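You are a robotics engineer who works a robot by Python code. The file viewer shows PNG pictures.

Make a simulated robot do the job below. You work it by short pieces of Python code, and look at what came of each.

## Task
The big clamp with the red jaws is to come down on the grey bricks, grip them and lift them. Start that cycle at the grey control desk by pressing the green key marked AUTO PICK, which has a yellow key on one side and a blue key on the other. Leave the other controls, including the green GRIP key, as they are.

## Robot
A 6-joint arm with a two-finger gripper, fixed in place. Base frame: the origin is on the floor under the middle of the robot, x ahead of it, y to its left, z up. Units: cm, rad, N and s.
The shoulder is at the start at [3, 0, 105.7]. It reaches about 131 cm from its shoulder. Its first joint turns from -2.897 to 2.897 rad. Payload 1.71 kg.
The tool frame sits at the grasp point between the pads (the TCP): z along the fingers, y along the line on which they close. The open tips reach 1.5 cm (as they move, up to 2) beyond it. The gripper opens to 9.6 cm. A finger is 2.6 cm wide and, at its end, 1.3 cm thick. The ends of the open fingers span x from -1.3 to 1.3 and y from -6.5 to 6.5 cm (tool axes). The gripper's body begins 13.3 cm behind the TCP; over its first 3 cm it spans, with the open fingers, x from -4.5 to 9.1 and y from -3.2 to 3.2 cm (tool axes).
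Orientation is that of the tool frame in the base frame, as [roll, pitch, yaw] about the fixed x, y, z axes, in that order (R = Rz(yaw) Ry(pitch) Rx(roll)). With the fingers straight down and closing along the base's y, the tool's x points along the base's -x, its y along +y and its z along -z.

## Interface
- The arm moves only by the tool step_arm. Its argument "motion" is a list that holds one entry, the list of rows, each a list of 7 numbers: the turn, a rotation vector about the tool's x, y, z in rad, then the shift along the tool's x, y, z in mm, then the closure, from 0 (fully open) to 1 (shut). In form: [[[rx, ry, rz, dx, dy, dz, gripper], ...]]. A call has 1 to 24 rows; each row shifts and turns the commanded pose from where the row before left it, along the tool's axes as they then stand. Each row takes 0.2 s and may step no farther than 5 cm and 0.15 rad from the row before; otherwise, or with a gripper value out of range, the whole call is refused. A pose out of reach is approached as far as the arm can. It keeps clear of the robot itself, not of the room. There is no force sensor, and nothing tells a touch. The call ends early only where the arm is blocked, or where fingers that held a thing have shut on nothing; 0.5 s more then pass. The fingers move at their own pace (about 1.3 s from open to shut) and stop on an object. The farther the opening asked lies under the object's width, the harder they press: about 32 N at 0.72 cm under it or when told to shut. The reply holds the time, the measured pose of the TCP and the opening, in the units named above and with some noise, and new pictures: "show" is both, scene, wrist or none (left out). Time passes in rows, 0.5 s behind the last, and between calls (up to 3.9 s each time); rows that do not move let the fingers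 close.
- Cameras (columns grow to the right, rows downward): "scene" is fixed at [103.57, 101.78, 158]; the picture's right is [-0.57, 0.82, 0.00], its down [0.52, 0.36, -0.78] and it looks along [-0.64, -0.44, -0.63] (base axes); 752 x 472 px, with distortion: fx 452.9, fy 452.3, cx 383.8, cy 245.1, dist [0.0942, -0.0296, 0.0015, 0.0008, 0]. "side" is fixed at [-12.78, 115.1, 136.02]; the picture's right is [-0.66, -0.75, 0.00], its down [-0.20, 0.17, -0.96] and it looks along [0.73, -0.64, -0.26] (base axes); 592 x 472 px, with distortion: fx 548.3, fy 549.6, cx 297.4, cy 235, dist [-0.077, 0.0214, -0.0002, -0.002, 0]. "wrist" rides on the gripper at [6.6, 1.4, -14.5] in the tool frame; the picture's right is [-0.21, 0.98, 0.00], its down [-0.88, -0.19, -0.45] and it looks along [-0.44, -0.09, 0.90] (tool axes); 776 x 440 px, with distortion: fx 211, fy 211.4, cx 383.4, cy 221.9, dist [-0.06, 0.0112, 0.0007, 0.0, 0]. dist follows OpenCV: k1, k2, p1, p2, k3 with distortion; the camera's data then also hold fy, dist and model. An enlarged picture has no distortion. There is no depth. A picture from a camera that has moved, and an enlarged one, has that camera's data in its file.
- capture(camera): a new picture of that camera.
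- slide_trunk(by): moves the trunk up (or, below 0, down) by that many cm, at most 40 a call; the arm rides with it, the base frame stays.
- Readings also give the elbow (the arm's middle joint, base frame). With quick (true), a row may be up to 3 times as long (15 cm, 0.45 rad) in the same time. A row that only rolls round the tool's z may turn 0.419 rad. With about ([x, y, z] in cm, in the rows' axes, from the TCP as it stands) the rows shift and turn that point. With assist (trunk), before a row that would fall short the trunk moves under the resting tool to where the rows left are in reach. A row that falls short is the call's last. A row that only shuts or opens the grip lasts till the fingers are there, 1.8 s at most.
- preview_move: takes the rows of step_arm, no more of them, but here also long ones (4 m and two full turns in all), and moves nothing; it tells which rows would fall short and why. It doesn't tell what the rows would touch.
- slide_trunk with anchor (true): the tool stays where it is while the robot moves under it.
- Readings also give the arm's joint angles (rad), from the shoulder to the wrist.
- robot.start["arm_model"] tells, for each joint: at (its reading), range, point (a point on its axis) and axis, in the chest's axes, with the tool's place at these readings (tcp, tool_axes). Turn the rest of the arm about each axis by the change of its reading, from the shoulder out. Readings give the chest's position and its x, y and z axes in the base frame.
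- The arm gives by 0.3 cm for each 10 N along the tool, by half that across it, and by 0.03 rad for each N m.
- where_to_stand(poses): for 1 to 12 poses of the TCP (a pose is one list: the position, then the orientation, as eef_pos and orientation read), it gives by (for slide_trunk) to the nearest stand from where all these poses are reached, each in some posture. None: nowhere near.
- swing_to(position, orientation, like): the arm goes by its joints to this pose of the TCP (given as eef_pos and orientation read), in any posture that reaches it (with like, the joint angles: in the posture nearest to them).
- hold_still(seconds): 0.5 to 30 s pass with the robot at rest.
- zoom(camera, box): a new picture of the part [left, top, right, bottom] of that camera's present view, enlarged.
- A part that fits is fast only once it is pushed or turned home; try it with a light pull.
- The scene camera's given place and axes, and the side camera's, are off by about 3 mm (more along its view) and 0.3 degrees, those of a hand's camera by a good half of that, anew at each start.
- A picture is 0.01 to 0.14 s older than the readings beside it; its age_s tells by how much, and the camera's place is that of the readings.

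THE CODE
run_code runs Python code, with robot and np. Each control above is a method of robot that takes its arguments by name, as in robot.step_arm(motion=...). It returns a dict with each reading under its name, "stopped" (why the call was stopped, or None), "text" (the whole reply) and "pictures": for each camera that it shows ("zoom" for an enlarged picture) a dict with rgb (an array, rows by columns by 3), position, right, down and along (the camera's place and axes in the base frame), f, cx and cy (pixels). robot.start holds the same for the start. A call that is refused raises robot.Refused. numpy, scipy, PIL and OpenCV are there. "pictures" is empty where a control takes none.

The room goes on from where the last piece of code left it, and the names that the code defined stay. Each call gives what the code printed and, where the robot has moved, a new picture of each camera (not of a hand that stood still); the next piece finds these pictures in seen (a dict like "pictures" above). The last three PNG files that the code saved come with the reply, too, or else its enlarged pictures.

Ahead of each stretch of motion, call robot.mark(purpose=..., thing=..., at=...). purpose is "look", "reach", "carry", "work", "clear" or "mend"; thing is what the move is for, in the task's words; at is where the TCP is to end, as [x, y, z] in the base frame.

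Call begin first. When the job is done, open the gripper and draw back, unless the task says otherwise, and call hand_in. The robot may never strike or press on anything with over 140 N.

Request:
begin()

```text
The code runs in /workdir/runs/start0.
clock: 0.0
eef_pos: [20.41, 51.81, 128.76]
orientation: [3.14, -0.001, -3.14]
opening: 9.61
joint angles: [-1.288, -0.044, 0.0, 1.599, -0.014, 1.566, 1.286]
elbow: [2.44, -2.11, 155.68]
trunk travel left (down, up): [-22.4, 16.6]
chest position: [1.73, 0.01, 105.63]
chest axes: [[0.9999, 0.0004, -0.0155], [-0.0004, 1.0, -0.0001], [0.0155, 0.0001, 0.9999]]
at 0 s; pictures: scene, wrist, side
```

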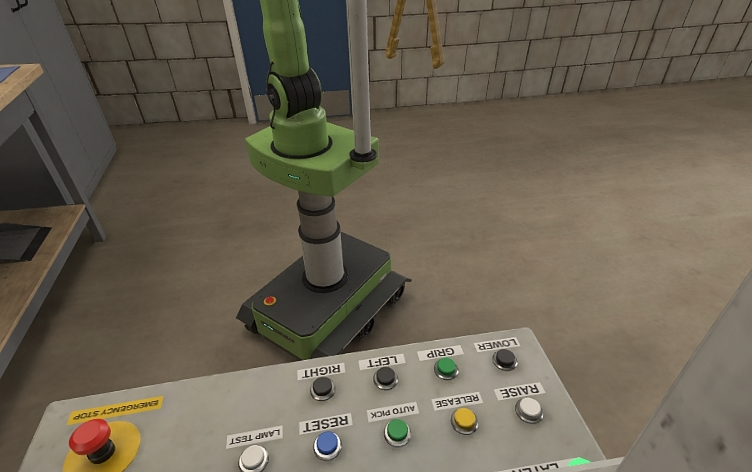

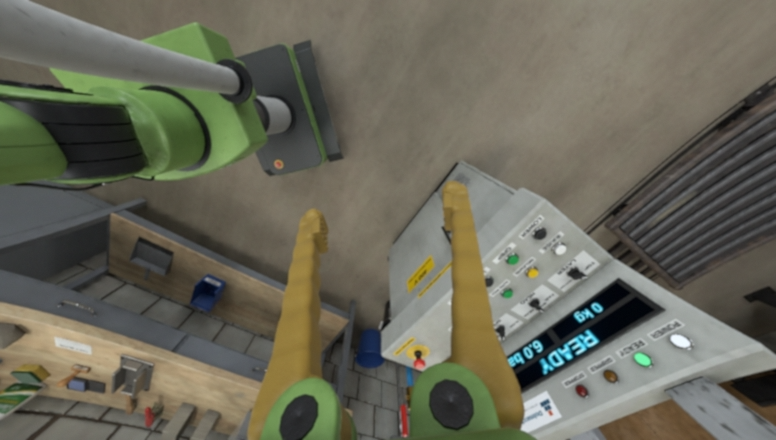

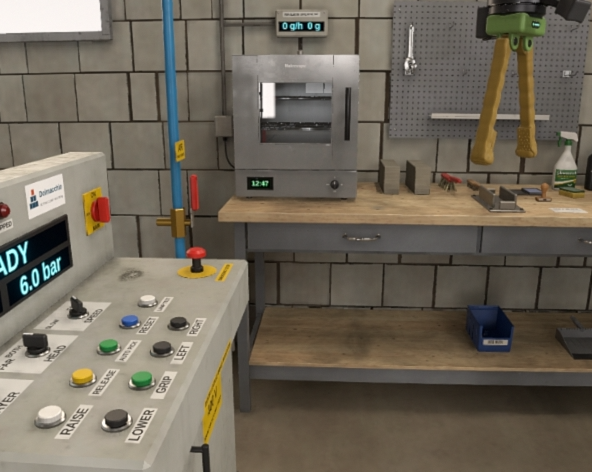

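```python
import numpy as np, cv2
from PIL import Image
print({k:v for k,v in robot.start.items() if k!='pictures'})
for k,p in robot.start['pictures'].items():
    print(k,{a:b for a,b in p.items() if a!='rgb'})
zs=robot.zoom(camera='scene',box=[290,320,560,472])
zd=robot.zoom(camera='side',box=[10,270,230,445])
zw=robot.zoom(camera='wrist',box=[460,200,640,350])
for z in (zs,zd,zw):
    p=z['pictures']['zoom']; print(p['rgb'].shape,{a:b for a,b in p.items() if a!='rgb'})
```

```text
{'stopped': None, 'text': 'clock: 0.0\neef_pos: [20.41, 51.81, 128.76]\norientation: [3.14, -0.001, -3.14]\nopening: 9.61\njoint angles: [-1.288, -0.044, 0.0, 1.599, -0.014, 1.566, 1.286]\nelbow: [2.44, -2.11, 155.68]\ntrunk travel left (down, up): [-22.4, 16.6]\nchest position: [1.73, 0.01, 105.63]\nchest axes: [[0.9999, 0.0004, -0.0155], [-0.0004, 1.0, -0.0001], [0.0155, 0.0001, 0.9999]]', 'clock': 0.0, 'eef_pos': [20.41, 51.81, 128.76], 'orientation': [3.14, -0.001, -3.14], 'opening': 9.61, 'joint angles': [-1.288, -0.044, 0.0, 1.599, -0.014, 1.566, 1.286], 'elbow': [2.44, -2.11, 155.68], 'trunk travel left (down, up)': [-22.4, 16.6], 'chest position': [1.73, 0.01, 105.63], 'chest axes': [[0.9999, 0.0004, -0.0155], [-0.0004, 1.0, -0.0001], [0.0155, 0.0001, 0.9999]], 'arm_model': {'at': [-1.28735, -0.04328, 0.0, 1.59855, -0.01326, 1.56504, 1.28683], 'range': [[-2.86234, 2.86234], [-0.90757, 1.46608], [0.0, 0.0], [0.48869, 2.9147], [-2.86234, 2.86234], [-2.00713, 2.00713], [-3.00197, 3.00197]], 'point': [[1.64, -0.01, -17.73], [1.36, -0.01, 0.06], [0.95, -0.63, 15.02], [-0.02, -2.09, 49.92], [12.88, 42.14, 48.84], [15.67, 51.74, 48.89], [15.87, 51.75, 42.39]], 'axis': [[0.0155, 0.0001, -0.9999], [0.0, 0.0, 0.0], [0.0, 0.0, 0.0], [0.0, 0.0, 0.0], [0.2796, 0.9601, 0.0044], [-0.9597, 0.2796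, -0.0282], [0.0299, 0.0018, -0.9996]], 'slides': [False, False, False, False, False, False, False], 'tcp': [16.43, 51.79, 23.7], 'tool_axes': [[-0.9996, -0.0005, -0.0299], [-0.0006, 1.0, 0.0018], [0.0299, 0.0018, -0.9996]]}}
scene {'position': array([103.57, 101.78, 158.  ]), 'right': array([-0.5669,  0.8238,  0.    ]), 'down': array([ 0.5192,  0.3573, -0.7764]), 'along': array([-0.6396, -0.4401, -0.6302]), 'f': 452.9, 'cx': 383.8, 'cy': 245.1, 'fy': 452.3, 'dist': array([ 0.0942, -0.0296,  0.0015,  0.0008,  0.    ]), 'model': 'radial', 'age_s': 0.065}
wrist {'position': array([ 13.8 ,  53.16, 143.33]), 'right': array([2.044e-01, 9.788e-01, 9.000e-04]), 'down': array([ 0.8771, -0.1836,  0.4437]), 'along': array([ 0.4345, -0.0899, -0.8962]), 'f': 211.0, 'cx': 383.4, 'cy': 221.9, 'fy': 211.4, 'dist': array([-0.06  ,  0.0112,  0.0007,  0.    ,  0.    ]), 'model': 'radial', 'age_s': 0.048}
side {'position': array([-12.78, 115.1 , 136.02]), 'right': array([-0.6597, -0.7515,  0.    ]), 'down': array([-0.1973,  0.1732, -0.9649]), 'along': array([ 0.7251, -0.6366, -0.2625]), 'f': 548.3, 'cx': 297.4, 'cy': 235.0, 'fy': 549.6, 'dist': array([-0.077 ,  0.0214, -0.0002, -0.002 ,  0.    ]), 'model': 'radial', 'age_s': 0.062}
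(472, 752, 3) {'position': array([103.57, 101.78, 158.  ]), 'right': array([-0.5669,  0.8238,  0.    ]), 'down': array([ 0.5192,  0.3573, -0.7764]), 'along': array([-0.6396, -0.4401, -0.6302]), 'f': 1278.2, 'cx': 262.9, 'cy': -181.4, 'age_s': 0.065}
(476, 592, 3) {'position': array([-12.78, 115.1 , 136.02]), 'right': array([-0.6597, -0.7515,  0.    ]), 'down': array([-0.1973,  0.1732, -0.9649]), 'along': array([ 0.7251, -0.6366, -0.2625]), 'f': 1425.8, 'cx': 767.3, 'cy': -87.8, 'age_s': 0.062}
(443, 776, 3) {'position': array([ 13.8 ,  53.16, 143.33]), 'right': array([2.044e-01, 9.788e-01, 9.000e-04]), 'down': array([ 0.8771, -0.1836,  0.4437]), 'along': array([ 0.4345, -0.0899, -0.8962]), 'f': 576.5, 'cx': -97.3, 'cy': 64.9, 'age_s': 0.048}
at 0 s; pictures: 002_zoom.png, 003_zoom.png, 004_zoom.png
```

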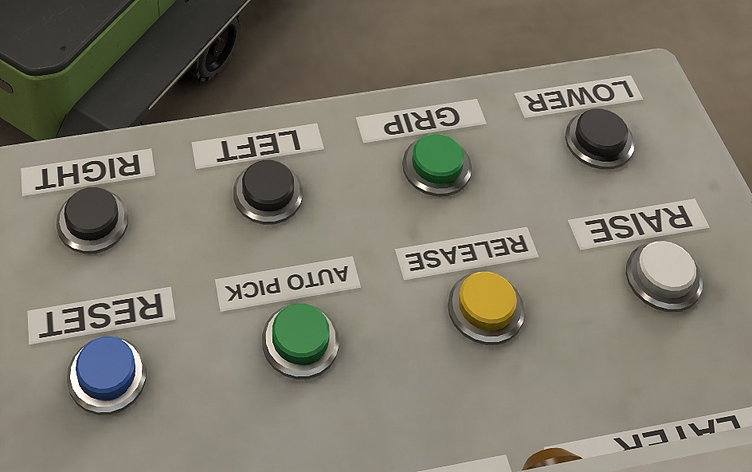

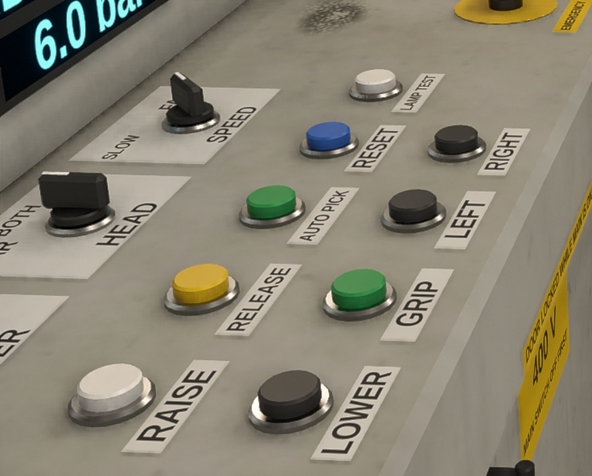

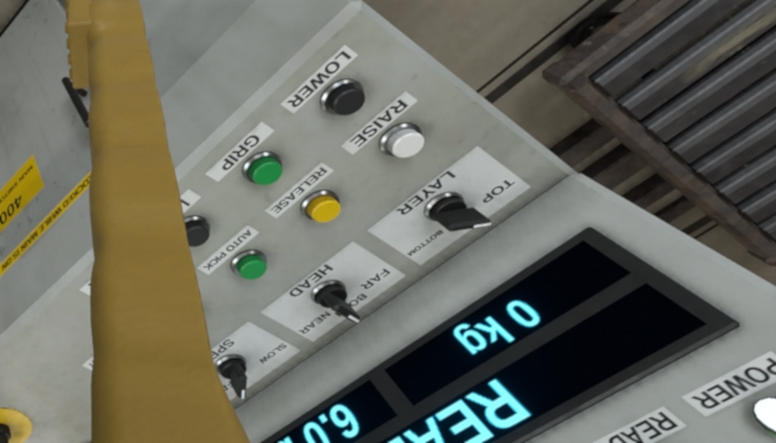

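```python
S,D,W=[z['pictures']['zoom'] for z in (zs,zd,zw)]
def ray(p,uv):
    if 'dist' in p:
        K=np.array([[p['f'],0,p['cx']],[0,p['fy'],p['cy']],[0,0,1]])
        x,y=cv2.undistortPoints(np.array([[uv]],float),K,np.array(p['dist']))[0,0]
    else:
        x,y=(uv[0]-p['cx'])/p['f'],(uv[1]-p['cy'])/p['f']
    d=p['right']*x+p['down']*y+p['along']
    return np.array(p['position']),d/np.linalg.norm(d)
def tri(rs):
    A=sum(np.eye(3)-np.outer(d,d) for o,d in rs); b=sum((np.eye(3)-np.outer(d,d))@o for o,d in rs)
    X=np.linalg.solve(A,b)
    return X,[round(float(np.linalg.norm(np.cross(X-o,d))),2) for o,d in rs]
def proj(p,X):
    v=np.array(X)-p['position']; c=np.array([v@p['right'],v@p['down'],v@p['along']])
    if 'dist' in p:
        K=np.array([[p['f'],0,p['cx']],[0,p['fy'],p['cy']],[0,0,1]])
        return cv2.projectPoints(c[None],np.zeros(3),np.zeros(3),K,np.array(p['dist']))[0].ravel()
    return np.array([p['cx']+p['f']*c[0]/c[2],p['cy']+p['f']*c[1]/c[2]])
obs={'AUTO':((300.5,328.5),(271,197),(253,267)),'RELEASE':((488,295),(201,277),(325,209)),'RESET':((106,363),(328,132),None),
'GRIP':((439,155),(359,283),(266,171)),'LEFT':((268,180),(412,201),None),'RIGHT':((91,209),(456,135),None),'LOWER':((602,129),(289,387),(347,98)),'RAISE':((668,264),(110,380),(407,142))}
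K3={}
for k,(a,b,c) in obs.items():
    rs=[ray(S,a),ray(D,b)]
    X,e=tri(rs); K3[k]=X
    s=f'{k} {X.round(2)} {e}'
    if c: 
        X2,e2=tri(rs+[ray(W,c)]); s+=f'   {X2.round(2)} {e2}'
    print(s)
P=np.array(list(K3.values())); c=P.mean(0); u,s,vt=np.linalg.svd(P-c); n=vt[2]*np.sign(vt[2][2]); print(n,s,np.degrees(np.arccos(n[2])),vt)
z1=robot.zoom(camera='scene',box=[335,392,460,471])
z2=robot.zoom(camera='side',box=[60,307,160,387])
z3=robot.zoom(camera='side',box=[420,0,592,180])
```

```text
AUTO [72.79 83.15 93.5 ] [0.13, 0.13]   [72.68 83.09 93.31] [0.12, 0.26, 0.23]
RELEASE [65.33 90.52 93.55] [0.08, 0.08]   [65.25 90.43 93.36] [0.06, 0.25, 0.24]
RESET [80.19 75.8  93.49] [0.13, 0.13]
GRIP [58.69 83.86 93.5 ] [0.06, 0.06]   [58.6  83.74 93.3 ] [0.07, 0.26, 0.26]
LEFT [66.1  76.48 93.56] [0.16, 0.16]
RIGHT [73.54 69.1  93.52] [0.14, 0.14]
LOWER [51.33 91.24 93.54] [0.07, 0.07]   [51.13 91.14 93.27] [0.04, 0.36, 0.36]
RAISE [57.93 97.94 93.57] [0.06, 0.06]   [57.8  97.86 93.34] [0.05, 0.29, 0.3]
[ 1.28597656e-03 -7.39296390e-04  9.99998900e-01] [33.08156495 13.3271718   0.0692357 ] 0.08498910068329595 [[-7.08804213e-01  7.05403809e-01  1.43300967e-03]
 [ 7.05404093e-01  7.08805276e-01 -3.83116367e-04]
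 [ 1.28597656e-03 -7.39296390e-04  9.99998900e-01]]
at 0 s; pictures: 005_zoom.png, 006_zoom.png, 007_zoom.png
```

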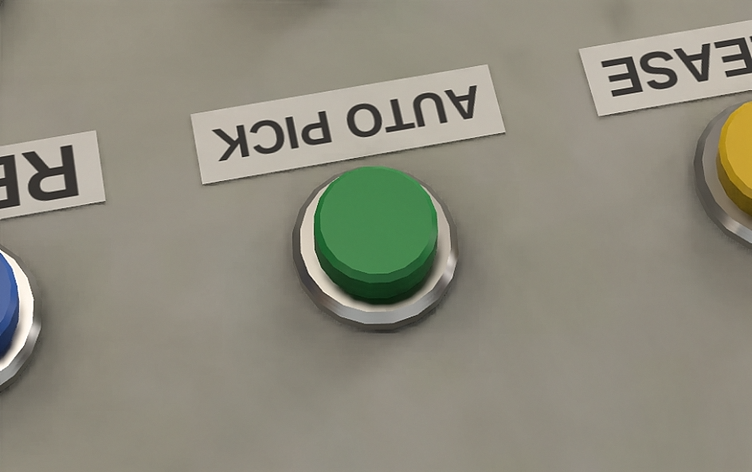

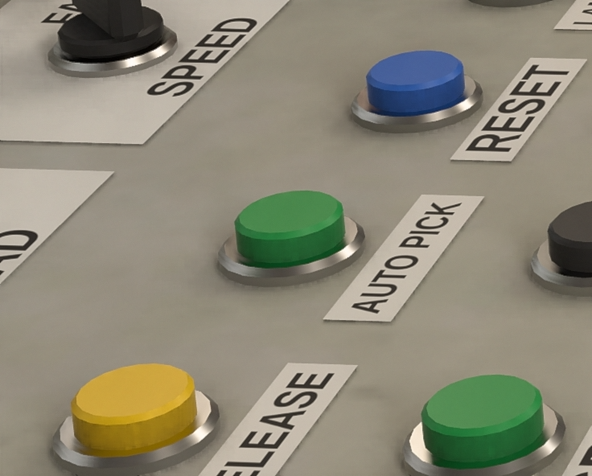

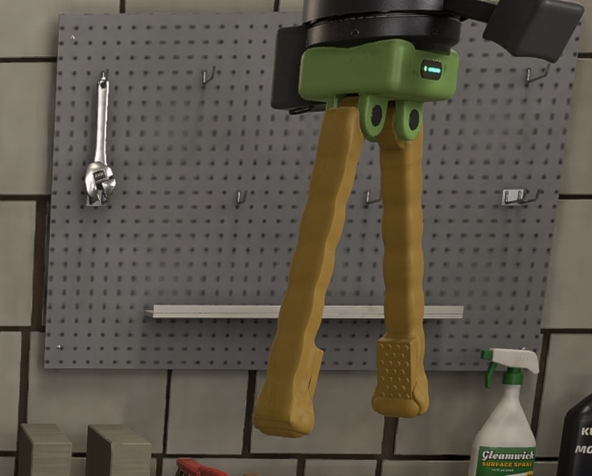

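```python
from scipy.spatial.transform import Rotation as Rot, Slerp
Z1,Z2=z1['pictures']['zoom'],z2['pictures']['zoom']
top,e=tri([ray(Z1,(375.5,219)),ray(Z2,(289.5,211))]); print('top',top,e)
# label corners -> desk height
for a,b in [((505,133),(324,320)),((488,65),(391,322)),((191,114),(485,197)),((203,184),(421,195))]:
    print(tri([ray(Z1,a),ray(Z2,b)]))
print('diam',123/Z1['f']*((top-Z1['position'])@Z1['along']))
def onz(p,uv,z):
    o,d=ray(p,uv); return o+d*(z-o[2])/d[2]
sd=robot.start['pictures']['side']; sw=robot.start['pictures']['wrist']
print('panel foot',onz(sd,(113,258),92),onz(W,(575,175),92))
print('HEAD switch',onz(D,(80,218),92.3))
az=np.arctan2(top[1],top[0]-3); print('az',np.degrees(az))
def Rtool(az,tilt):
    r=np.array([np.cos(az),np.sin(az),0]); up=np.array([0,0,1.])
    z=r*np.sin(tilt)-up*np.cos(tilt); x=-r*np.cos(tilt)-up*np.sin(tilt)
    return np.column_stack([x,np.cross(z,x),z])
for t in (0,10,15,20,25,30):
    R=Rtool(az,np.radians(t)); o=Rot.from_matrix(R).as_euler('xyz')
    tcp=top-R@np.array([0.7,0,2.0])
    r=robot.where_to_stand(poses=[list(map(float,[*(tcp+[0,0,dz]),*o])) for dz in (5,-1)])
    print(t,r['text'])
```

```text
top [72.81017916 83.1499998  93.6508809 ] [0.1, 0.1]
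(array([68.23665647, 84.19900953, 92.27266179]), [0.08, 0.08])
(array([66.81784681, 82.81858372, 92.29962733]), [0.09, 0.09])
(array([72.46591861, 77.18593455, 92.31096023]), [0.11, 0.11])
(array([73.88839318, 78.61550258, 92.32022144]), [0.12, 0.12])
diam 3.052842214391358
panel foot [123.71180547  60.67561271  92.        ] [ 67.02775033 117.54244803  92.        ]
HEAD switch [80.42414714 93.00979849 92.3       ]
az 49.98421541033216
0 by: None
10 by: None
15 by: None
20 by: 10.0
25 by: 10.0
30 by: 10.0
at 0 s; pictures: scene, wrist, side
```

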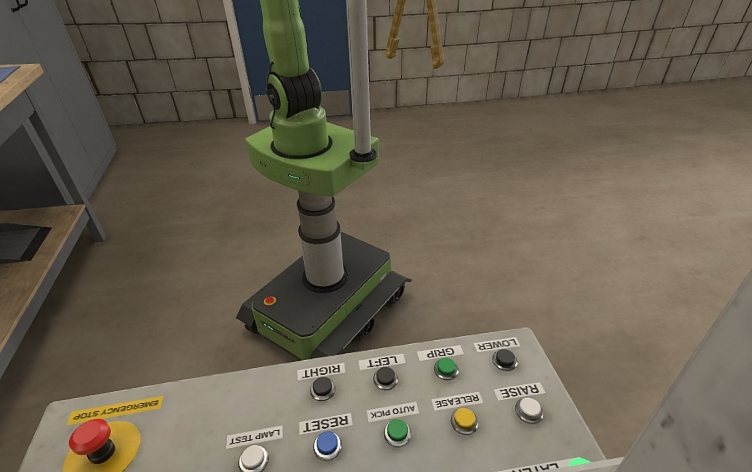

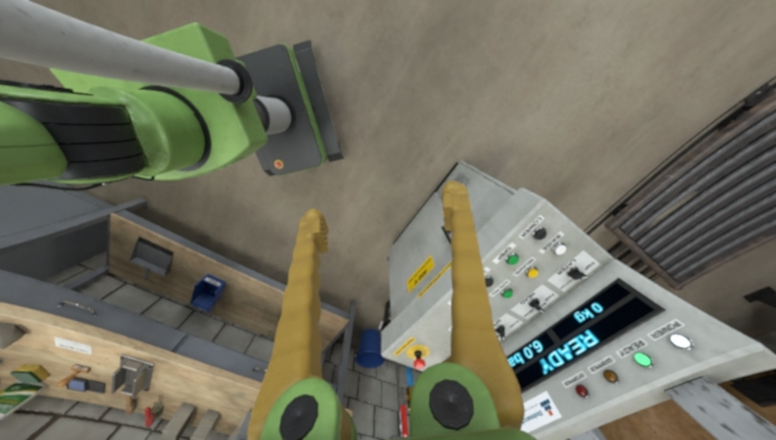

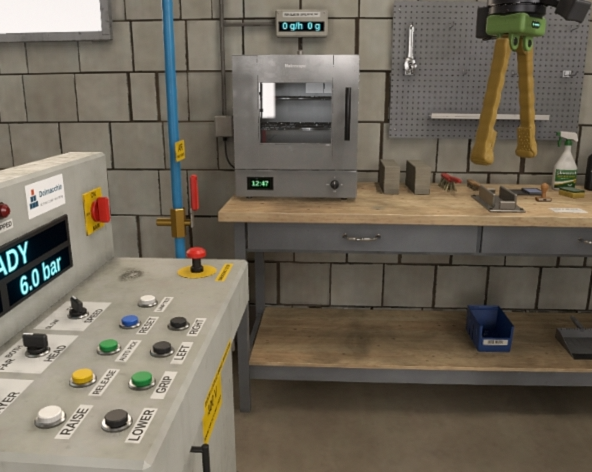

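```python
def pose(r): return np.array(r['eef_pos'],float),Rot.from_euler('xyz',r['orientation']).as_matrix()
def mkrows(p,R,wps):
    rows=[]
    for q,Q,g in wps:
        rv=Rot.from_matrix(R.T@Q).as_rotvec(); d=R.T@(q-p)*10
        rows.append([*map(float,rv),*map(float,d),float(g)]); p,R=q,Q
    return rows
p0,R0=pose(robot.start)
for t in (20,25,30,35,40):
    R=Rtool(az,np.radians(t)); o=Rot.from_matrix(R).as_euler('xyz')
    tcp=top-R@np.array([0.7,0,2.0])
    rows=mkrows(p0,R0,[(tcp+[0,0,4],R,1),(tcp+[0,0,-1.2],R,1)])
    print(t,robot.preview_move(motion=[rows])['text'])
    print('   ',robot.where_to_stand(poses=[list(map(float,[*(tcp+[0,0,dz]),*o])) for dz in (4,-1)])['text'])
```

```text
20 every row is in reach
    by: 10.0
25 every row is in reach
    by: 10.0
30 every row is in reach
    by: 10.0
35 every row is in reach
    by: 10.0
40 every row is in reach
    by: 0.0
at 0 s; pictures: scene, wrist, side
```

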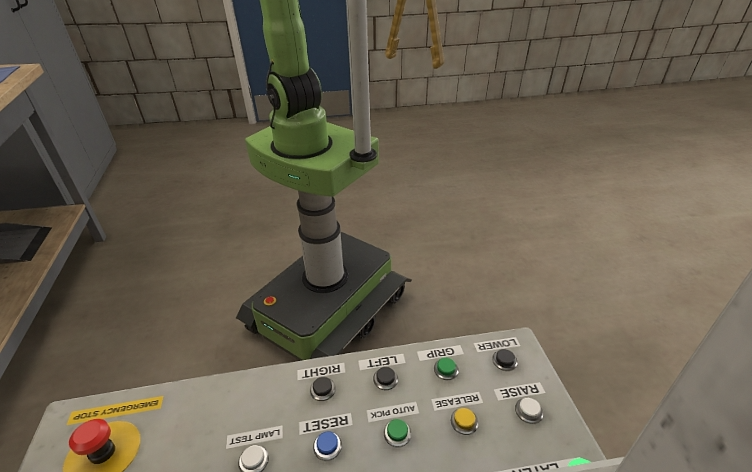

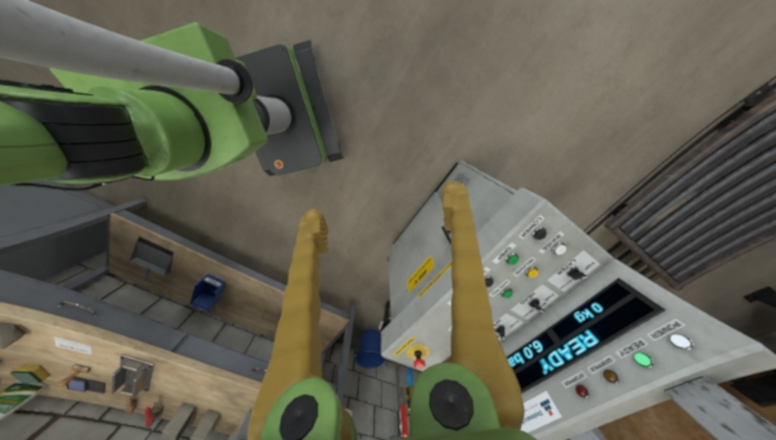

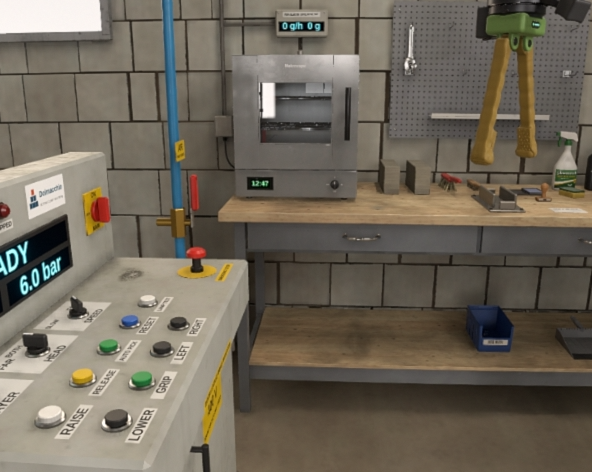

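```python
key=np.array([72.75,83.12,93.5])
Rp=Rtool(az,np.radians(28))
tip_t=np.array([0.7,0,2.0])
touch=key-Rp@tip_t
hover=touch+[0,0,3.5]
def curve(ctrl,Ra,Rb,n,g,rot_end=0.9,rot_start=0.0):
    u=np.linspace(0,1,400)[:,None]; a,b,c,d=ctrl
    B=(1-u)**3*a+3*(1-u)**2*u*b+3*(1-u)*u**2*c+u**3*d
    L=np.r_[0,np.cumsum(np.linalg.norm(np.diff(B,axis=0),axis=1))]
    i=np.arange(n)+0.5; v=np.minimum(1,np.minimum(i/3.0,(n-i)/5.0)); s=np.cumsum(v)/v.sum()
    sl=Slerp([0,1],Rot.from_matrix([Ra,Rb])); out=[]
    for si in s:
        q=np.array([np.interp(si*L[-1],L,B[:,k]) for k in range(3)])
        out.append((q,sl(np.clip((si-rot_start)/(rot_end-rot_start),0,1)).as_matrix(),g(si)))
    return out
wps=curve([p0,p0+(hover-p0)*[0.45,0.45,0.2],hover+[-2,-2,14],hover],R0,Rp,22,lambda s:1.0)
rows=mkrows(p0,R0,wps); A=np.array(rows)
print(np.linalg.norm(A[:,3:6],axis=1).round(0),np.linalg.norm(A[:,:3],axis=1).max())
pv=robot.preview_move(motion=[rows])['text']; print(pv)
if 'every row is in reach' in pv:
    robot.mark(purpose='reach',thing='green AUTO PICK key',at=list(map(float,hover)))
    r=robot.step_arm(motion=[rows]); print(r['text'],r['stopped']); print(hover,Rot.from_matrix(Rp).as_euler('xyz'))
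    za=robot.zoom(camera='scene',box=[325,370,475,465])
    zb=robot.zoom(camera='side',box=[60,285,170,373])
    zc=robot.zoom(camera='wrist',box=[290,170,480,310])
```

```text
[ 6. 19. 32. 39. 39. 39. 39. 39. 39. 39. 39. 39. 39. 39. 39. 39. 39. 35.
 27. 19. 12.  4.] 0.0611704606286961
every row is in reach
clock: 5.6
eef_pos: [72.4, 82.77, 99.13]
orientation: [-3.14, 0.489, -2.269]
opening: 0.0
joint angles: [-0.888, 0.948, 0.0, 1.843, -0.023, 1.072, 0.019]
elbow: [28.5, 31.32, 134.62]
joints allow a turn about the tool's z of: [2.967, -2.967]
trunk travel left (down, up): [-22.4, 16.6]
chest position: [1.75, 0.02, 105.64]
chest axes: [[0.9999, 0.0001, -0.0157], [-0.0001, 1.0, -0.0001], [0.0157, 0.0001, 0.9999]] None
[72.54367472 82.87424864 99.09452528] [-3.14159265  0.48869219 -2.26920352]
at 6 s; pictures: scene, wrist, side, 028_zoom.png, 029_zoom.png, 030_zoom.png
```

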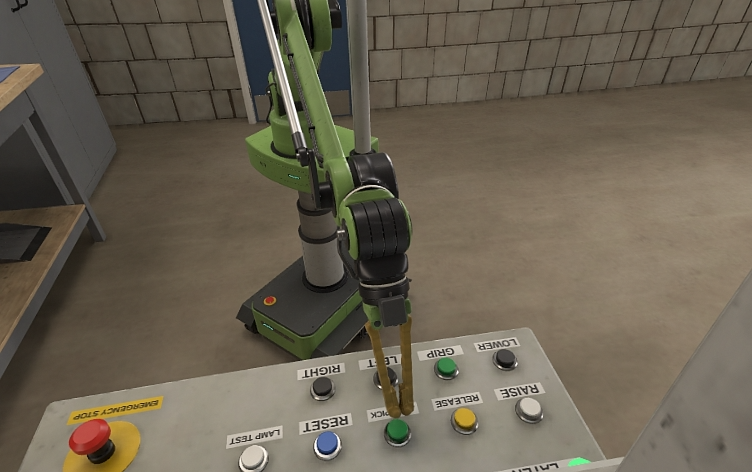

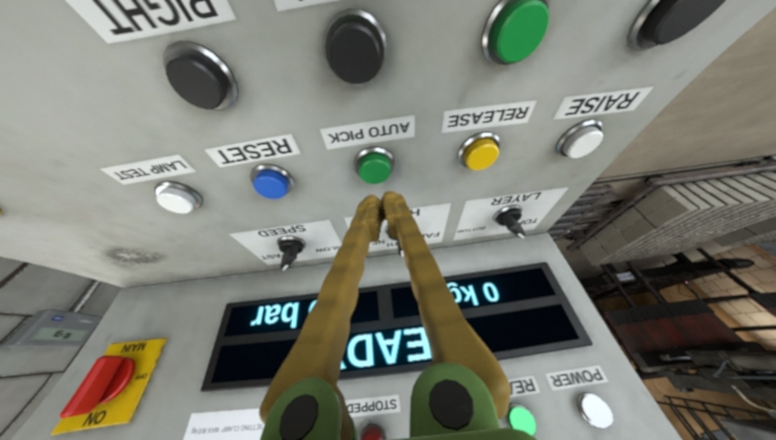

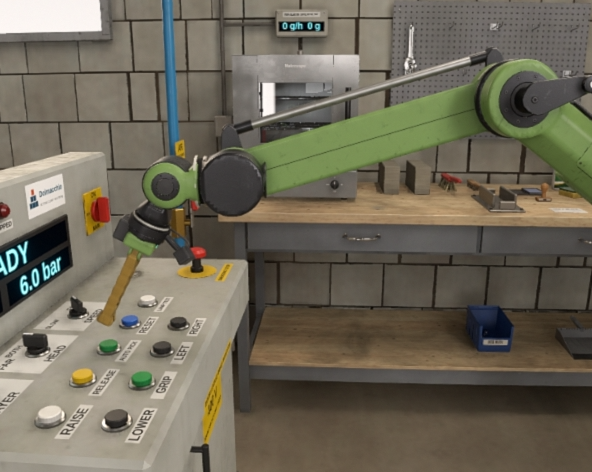

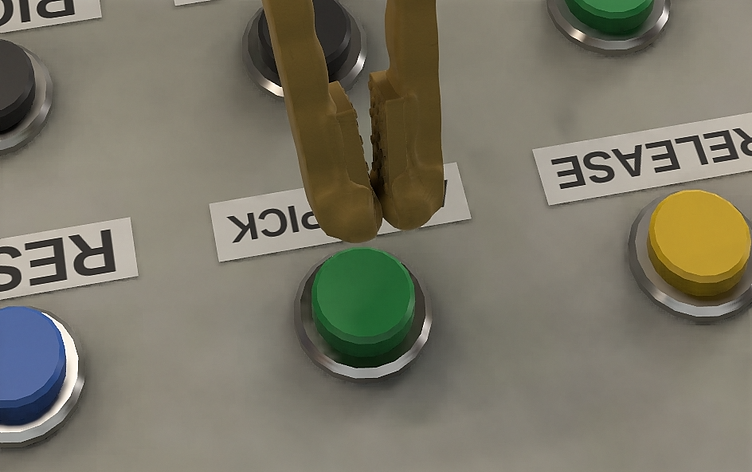

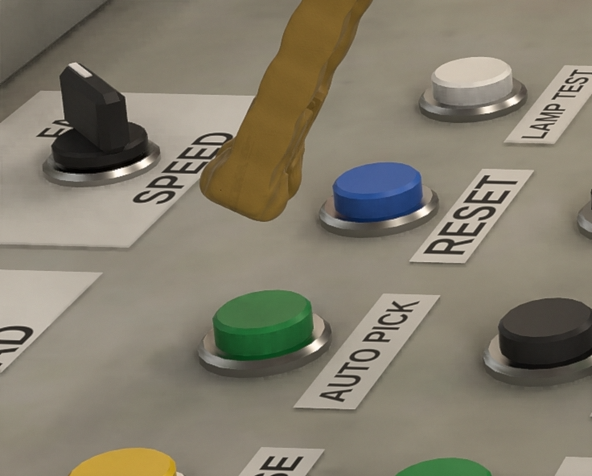

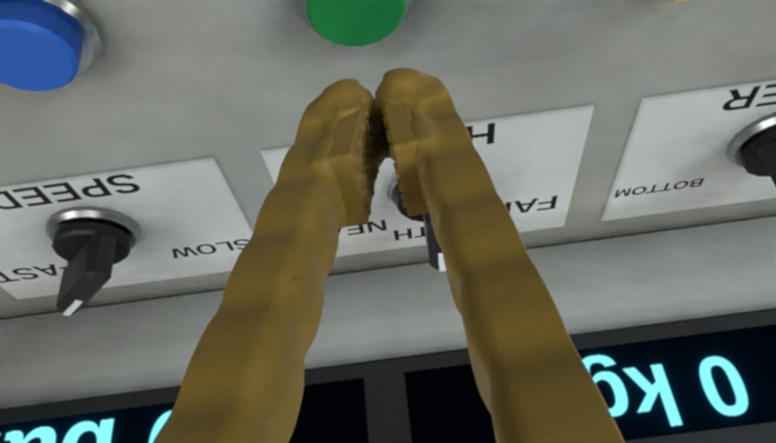

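```python
ZA,ZB,ZC=[z['pictures']['zoom'] for z in (za,zb,zc)]
zk=robot.zoom(camera='wrist',box=[310,125,440,215]); ZK=zk['pictures']['zoom']
p1,R1=pose(zk); print(p1)
def draw(p,pts):
    im=np.ascontiguousarray(p['rgb']).copy()
    for X,col in pts:
        u=proj(p,X); cv2.circle(im,(int(round(u[0])),int(round(u[1]))),3,col,-1)
    return im
pts=[(key,(255,0,0)),(top,(255,0,255)),(p1,(0,0,255))]+[(p1+R1@np.array([x,y,2.0]),(0,255,255)) for x in(-1.3,1.3) for y in(-1.3,1.3)]+[(top+[0,0,h],(255,255,255)) for h in (1,2,3,3.5)]
ims=[draw(ZA,pts)[100:420,220:520],draw(ZB,pts)[90:410,120:420]]
Image.fromarray(np.hstack(ims)).resize((1200,640)).save('al.png')
Image.fromarray(draw(ZK,pts)).save('al2.png')
zcl=robot.zoom(camera='wrist',box=[560,120,776,440])
Image.fromarray(zcl['pictures']['zoom']['rgb'][::-1,::-1]).save('clamp0.png')
```

```text
Traceback (most recent call last):
  File "code6", line 4, in <module>
    p1,R1=pose(zk); print(p1)
          ~~~~^^^^
  File "code4", line 2, in pose
    def pose(r): return np.array(r['eef_pos'],float),Rot.from_euler('xyz',r['orientation']).as_matrix()
                                 ~^^^^^^^^^^^
KeyError: 'eef_pos'
at 6 s; pictures: 032_zoom.png
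```

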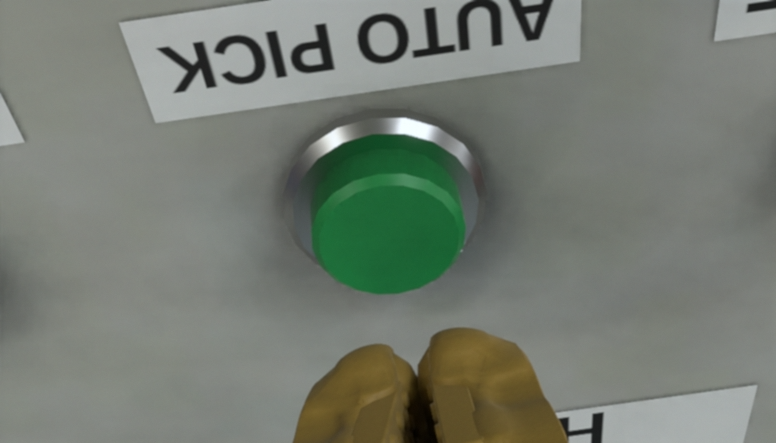

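```python
p1,R1=pose(r); print(p1, ZK['position'], p1+R1@np.array([6.6,1.4,-14.5]))
print(tri([ray(Z1,(375.5,219)),ray(Z2,(289.5,211)),ray(ZK,(389,238))]), onz(ZK,(389,238),93.5))
def draw(p,pts):
    im=np.ascontiguousarray(p['rgb']).copy()
    for X,col in pts:
        u=proj(p,X); cv2.circle(im,(int(round(u[0])),int(round(u[1]))),3,col,-1)
    return im
pts=[(key,(255,0,0)),(top,(255,0,255)),(p1,(0,0,255))]+[(p1+R1@np.array([x,y,2.0]),(0,255,255)) for x in(-1.3,1.3) for y in(-1.3,1.3)]+[(top+[0,0,h],(255,255,255)) for h in (1,2,3,3.5)]
ims=[draw(ZA,pts)[100:420,220:520],draw(ZB,pts)[90:410,120:420]]
Image.fromarray(np.hstack(ims)).resize((1200,640)).save('al.png')
Image.fromarray(draw(ZK,pts)).save('al2.png')
zcl=robot.zoom(camera='wrist',box=[560,120,776,440])
Image.fromarray(zcl['pictures']['zoom']['rgb'][::-1,::-1]).save('clamp0.png')
```

```text
[72.4  82.77 99.13] [ 63.13  73.94 108.78] [ 63.18648921  74.00511799 108.82835358]
(array([72.86491468, 83.02745614, 93.53845552]), [0.13, 0.19, 0.2]) [72.88195053 82.82937687 93.5       ]
at 6 s; pictures: al.png, al2.png, clamp0.png
```

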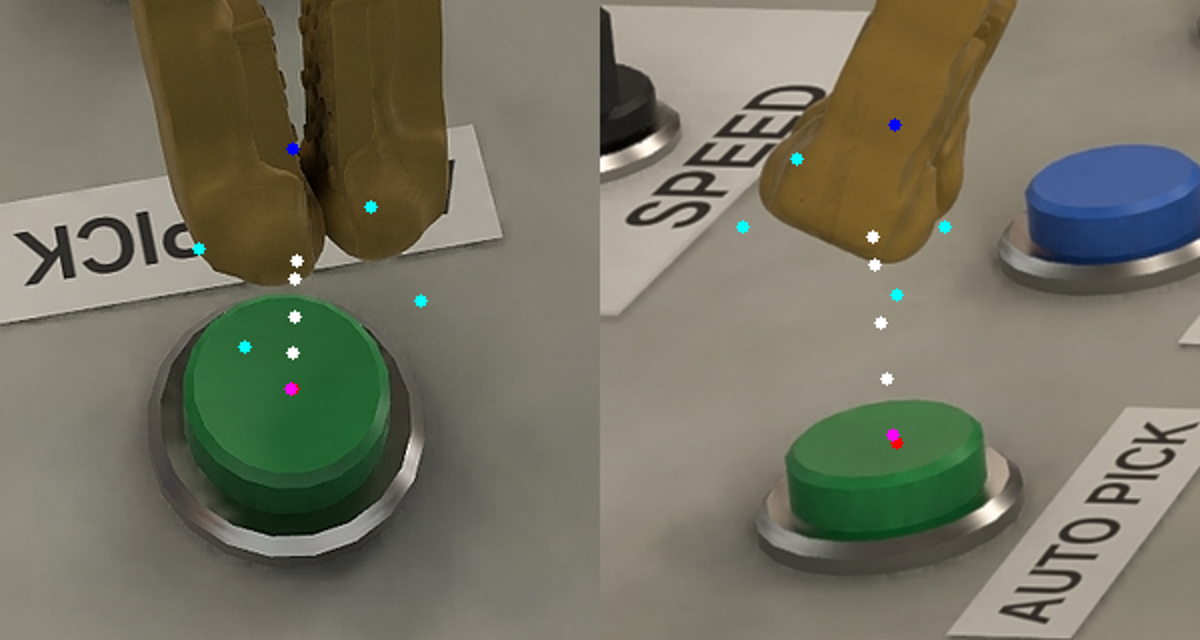

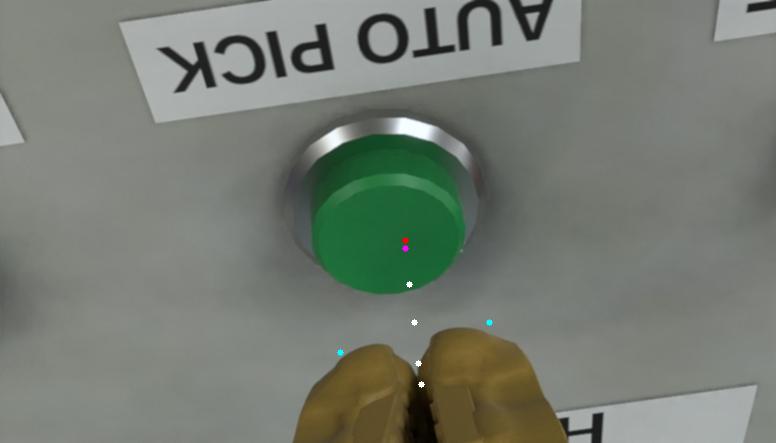

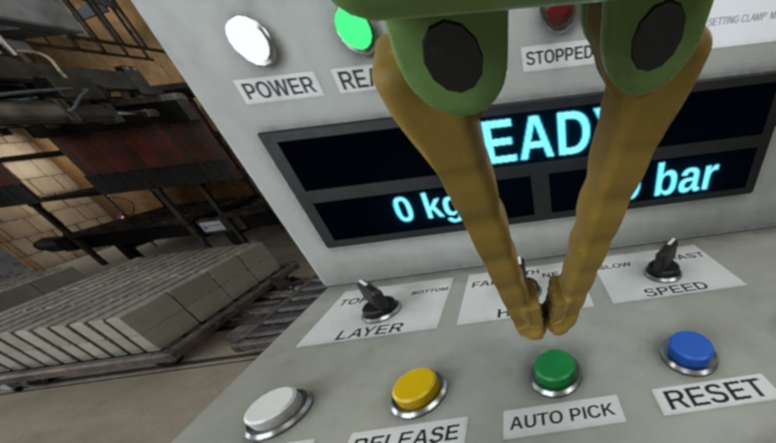

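```python
lat=-0.3*Rp[:,1]
zs_=[0.7,1.7,2.6,3.2,3.6,3.9,4.15,4.3]
wps=[(hover+lat*min(1,z/2.6)-[0,0,z],Rp,1.0) for z in zs_]
pressed=wps[-1][0]
robot.mark(purpose='work',thing='green AUTO PICK key',at=list(map(float,pressed)))
r2=robot.step_arm(motion=[mkrows(hover,Rp,wps)]); print(r2['text'],r2['stopped'],pressed)
zb2=robot.zoom(camera='side',box=[60,285,170,373])
```

```text
clock: 7.5
eef_pos: [72.75, 82.65, 95.17]
orientation: [-3.14, 0.489, -2.269]
opening: 0.0
joint angles: [-0.883, 0.983, 0.0, 1.902, -0.019, 1.072, 0.014]
elbow: [29.2, 32.07, 133.32]
joints allow a turn about the tool's z of: [2.967, -2.967]
trunk travel left (down, up): [-22.4, 16.6]
chest position: [1.74, 0.0, 105.64]
chest axes: [[0.9999, 0.0001, -0.0156], [-0.0001, 1.0, 0.0], [0.0156, 0.0, 0.9999]] None [72.77343492 82.68134905 94.79452528]
at 8 s; pictures: scene, wrist, side, 035_zoom.png
```

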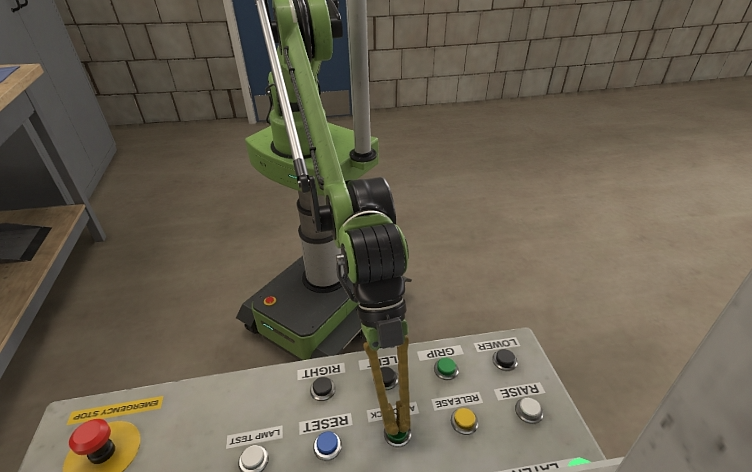

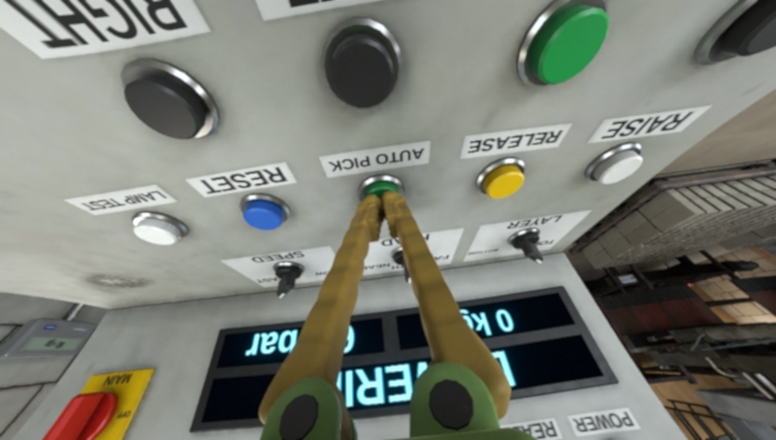

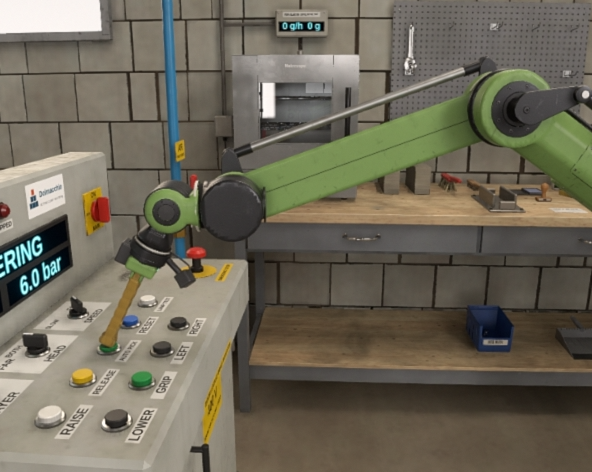

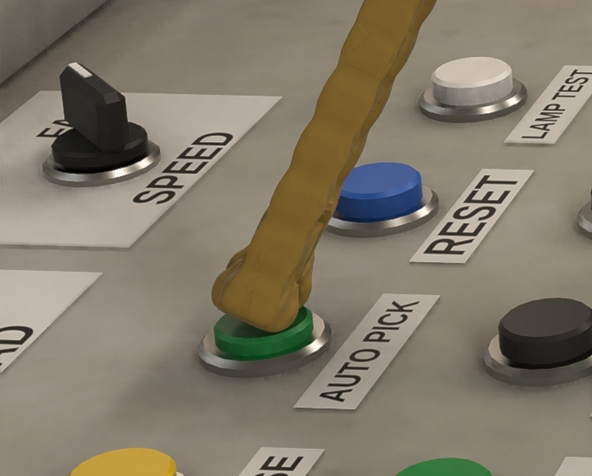

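```python
rad=np.array([np.cos(az),np.sin(az),0])
end=pressed-20*rad+[0,0,18]
wps=curve([pressed,pressed+[0,0,9],end+8*rad-[0,0,3],end],Rp,Rp,12,lambda s:1.0 if s<0.2 else 0.0)
rows=mkrows(pressed,Rp,wps)
pv=robot.preview_move(motion=[rows])['text']; print(pv)
robot.mark(purpose='clear',thing='green AUTO PICK key',at=list(map(float,end)))
r3=robot.step_arm(motion=[rows]); print(r3['text'],r3['stopped'])
zcl=robot.zoom(camera='wrist',box=[500,170,776,400])
Image.fromarray(zcl['pictures']['zoom']['rgb'][::-1,::-1]).save('clamp1.png')
```

```text
every row is in reach
clock: 12.5
eef_pos: [59.98, 67.28, 112.93]
orientation: [3.138, 0.497, -2.27]
opening: 9.57
joint angles: [-0.888, 0.438, 0.0, 1.902, -0.017, 1.065, 0.016]
elbow: [16.4, 16.45, 151.16]
joints allow a turn about the tool's z of: [2.967, -2.967]
trunk travel left (down, up): [-22.4, 16.6]
chest position: [1.74, 0.01, 105.64]
chest axes: [[0.9999, 0.0, -0.0156], [0.0, 1.0, -0.0001], [0.0156, 0.0001, 0.9999]] None
at 13 s; pictures: scene, wrist, side, clamp1.png
```

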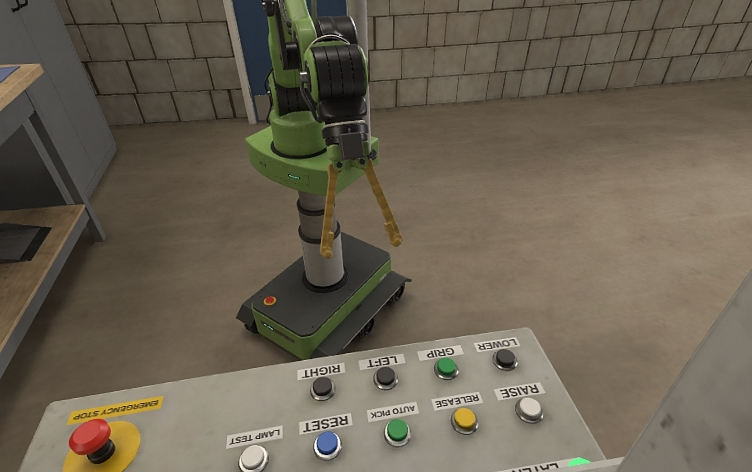

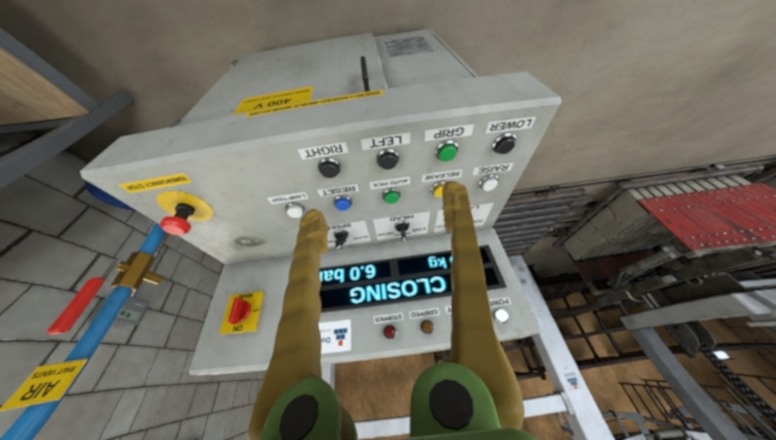

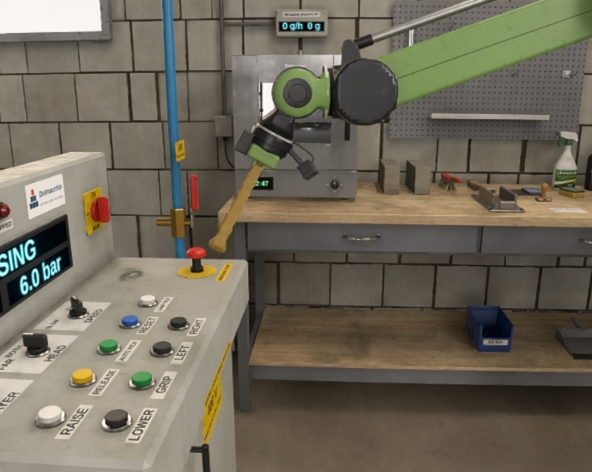

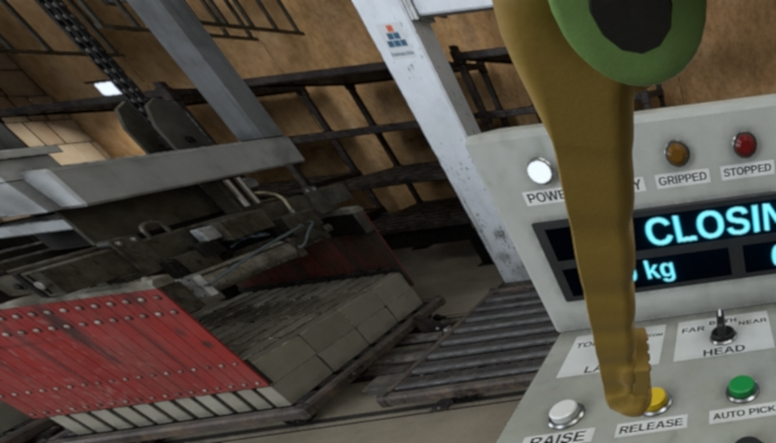

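```python
r4=robot.hold_still(seconds=5); print(r4['text'])
zcl=robot.zoom(camera='wrist',box=[500,170,776,400])
Image.fromarray(zcl['pictures']['zoom']['rgb'][::-1,::-1]).save('clamp2.png')
zp=robot.zoom(camera='wrist',box=[280,190,540,350])
Image.fromarray(zp['pictures']['zoom']['rgb'][::-1,::-1]).save('panel2.png')
```

```text
clock: 17.7
eef_pos: [60.0, 67.29, 112.92]
orientation: [3.138, 0.495, -2.27]
opening: 9.57
joint angles: [-0.888, 0.44, 0.0, 1.901, -0.017, 1.066, 0.016]
elbow: [16.27, 16.48, 151.16]
trunk travel left (down, up): [-22.4, 16.6]
chest position: [1.75, 0.01, 105.64]
chest axes: [[0.9999, 0.0, -0.0157], [0.0, 1.0, -0.0001], [0.0157, 0.0001, 0.9999]]
at 18 s; pictures: scene, wrist, side, clamp2.png, panel2.png
```

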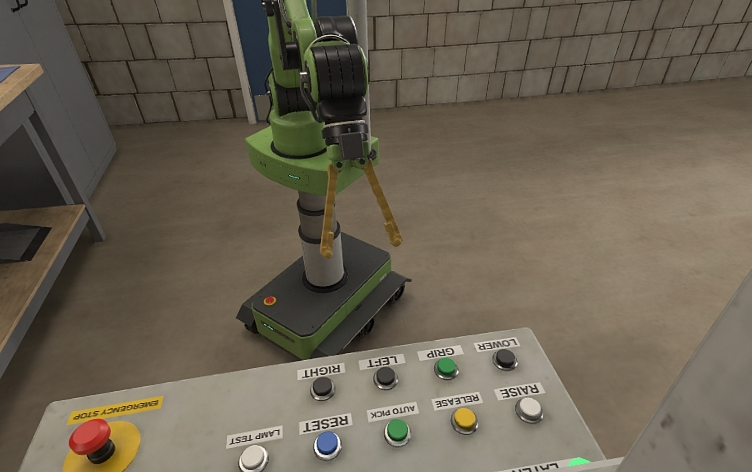

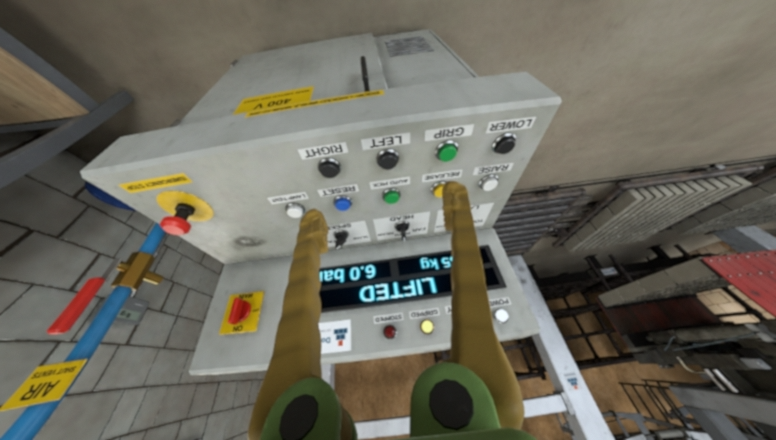

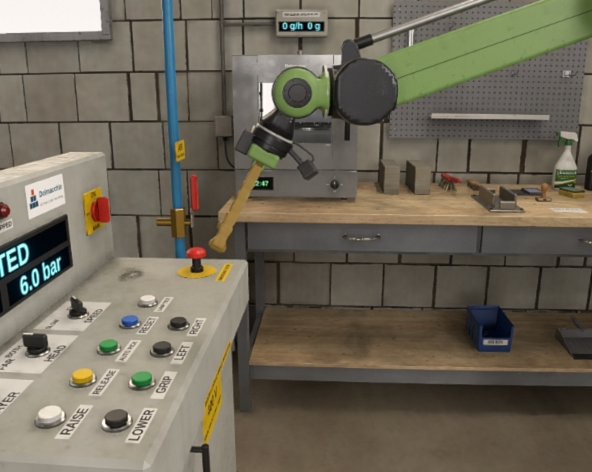

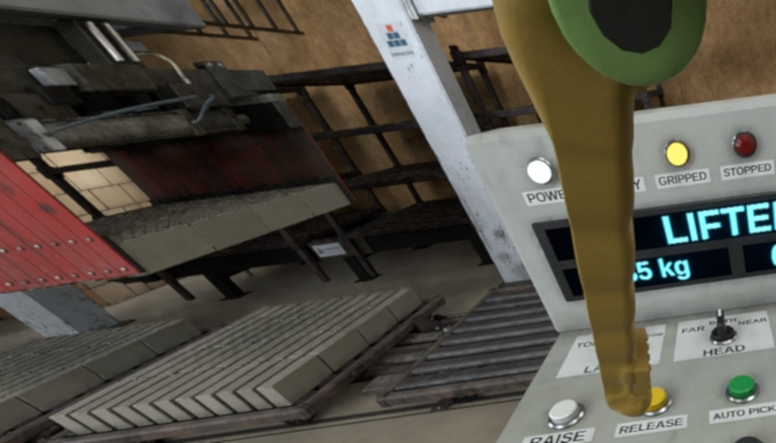

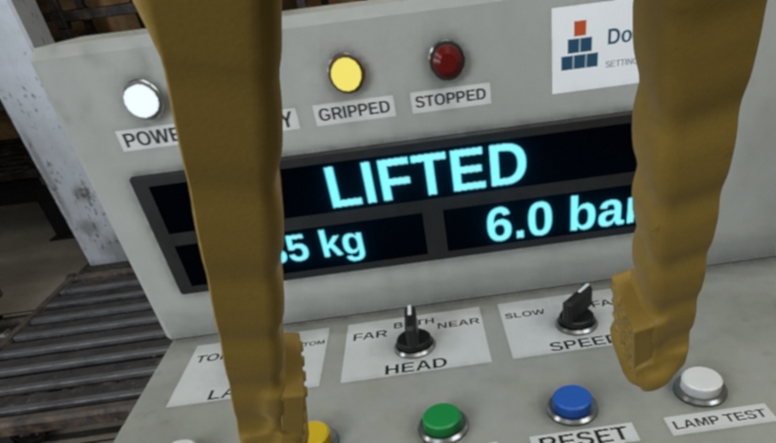

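Request:
hand_in()

```text
Handed in.
```

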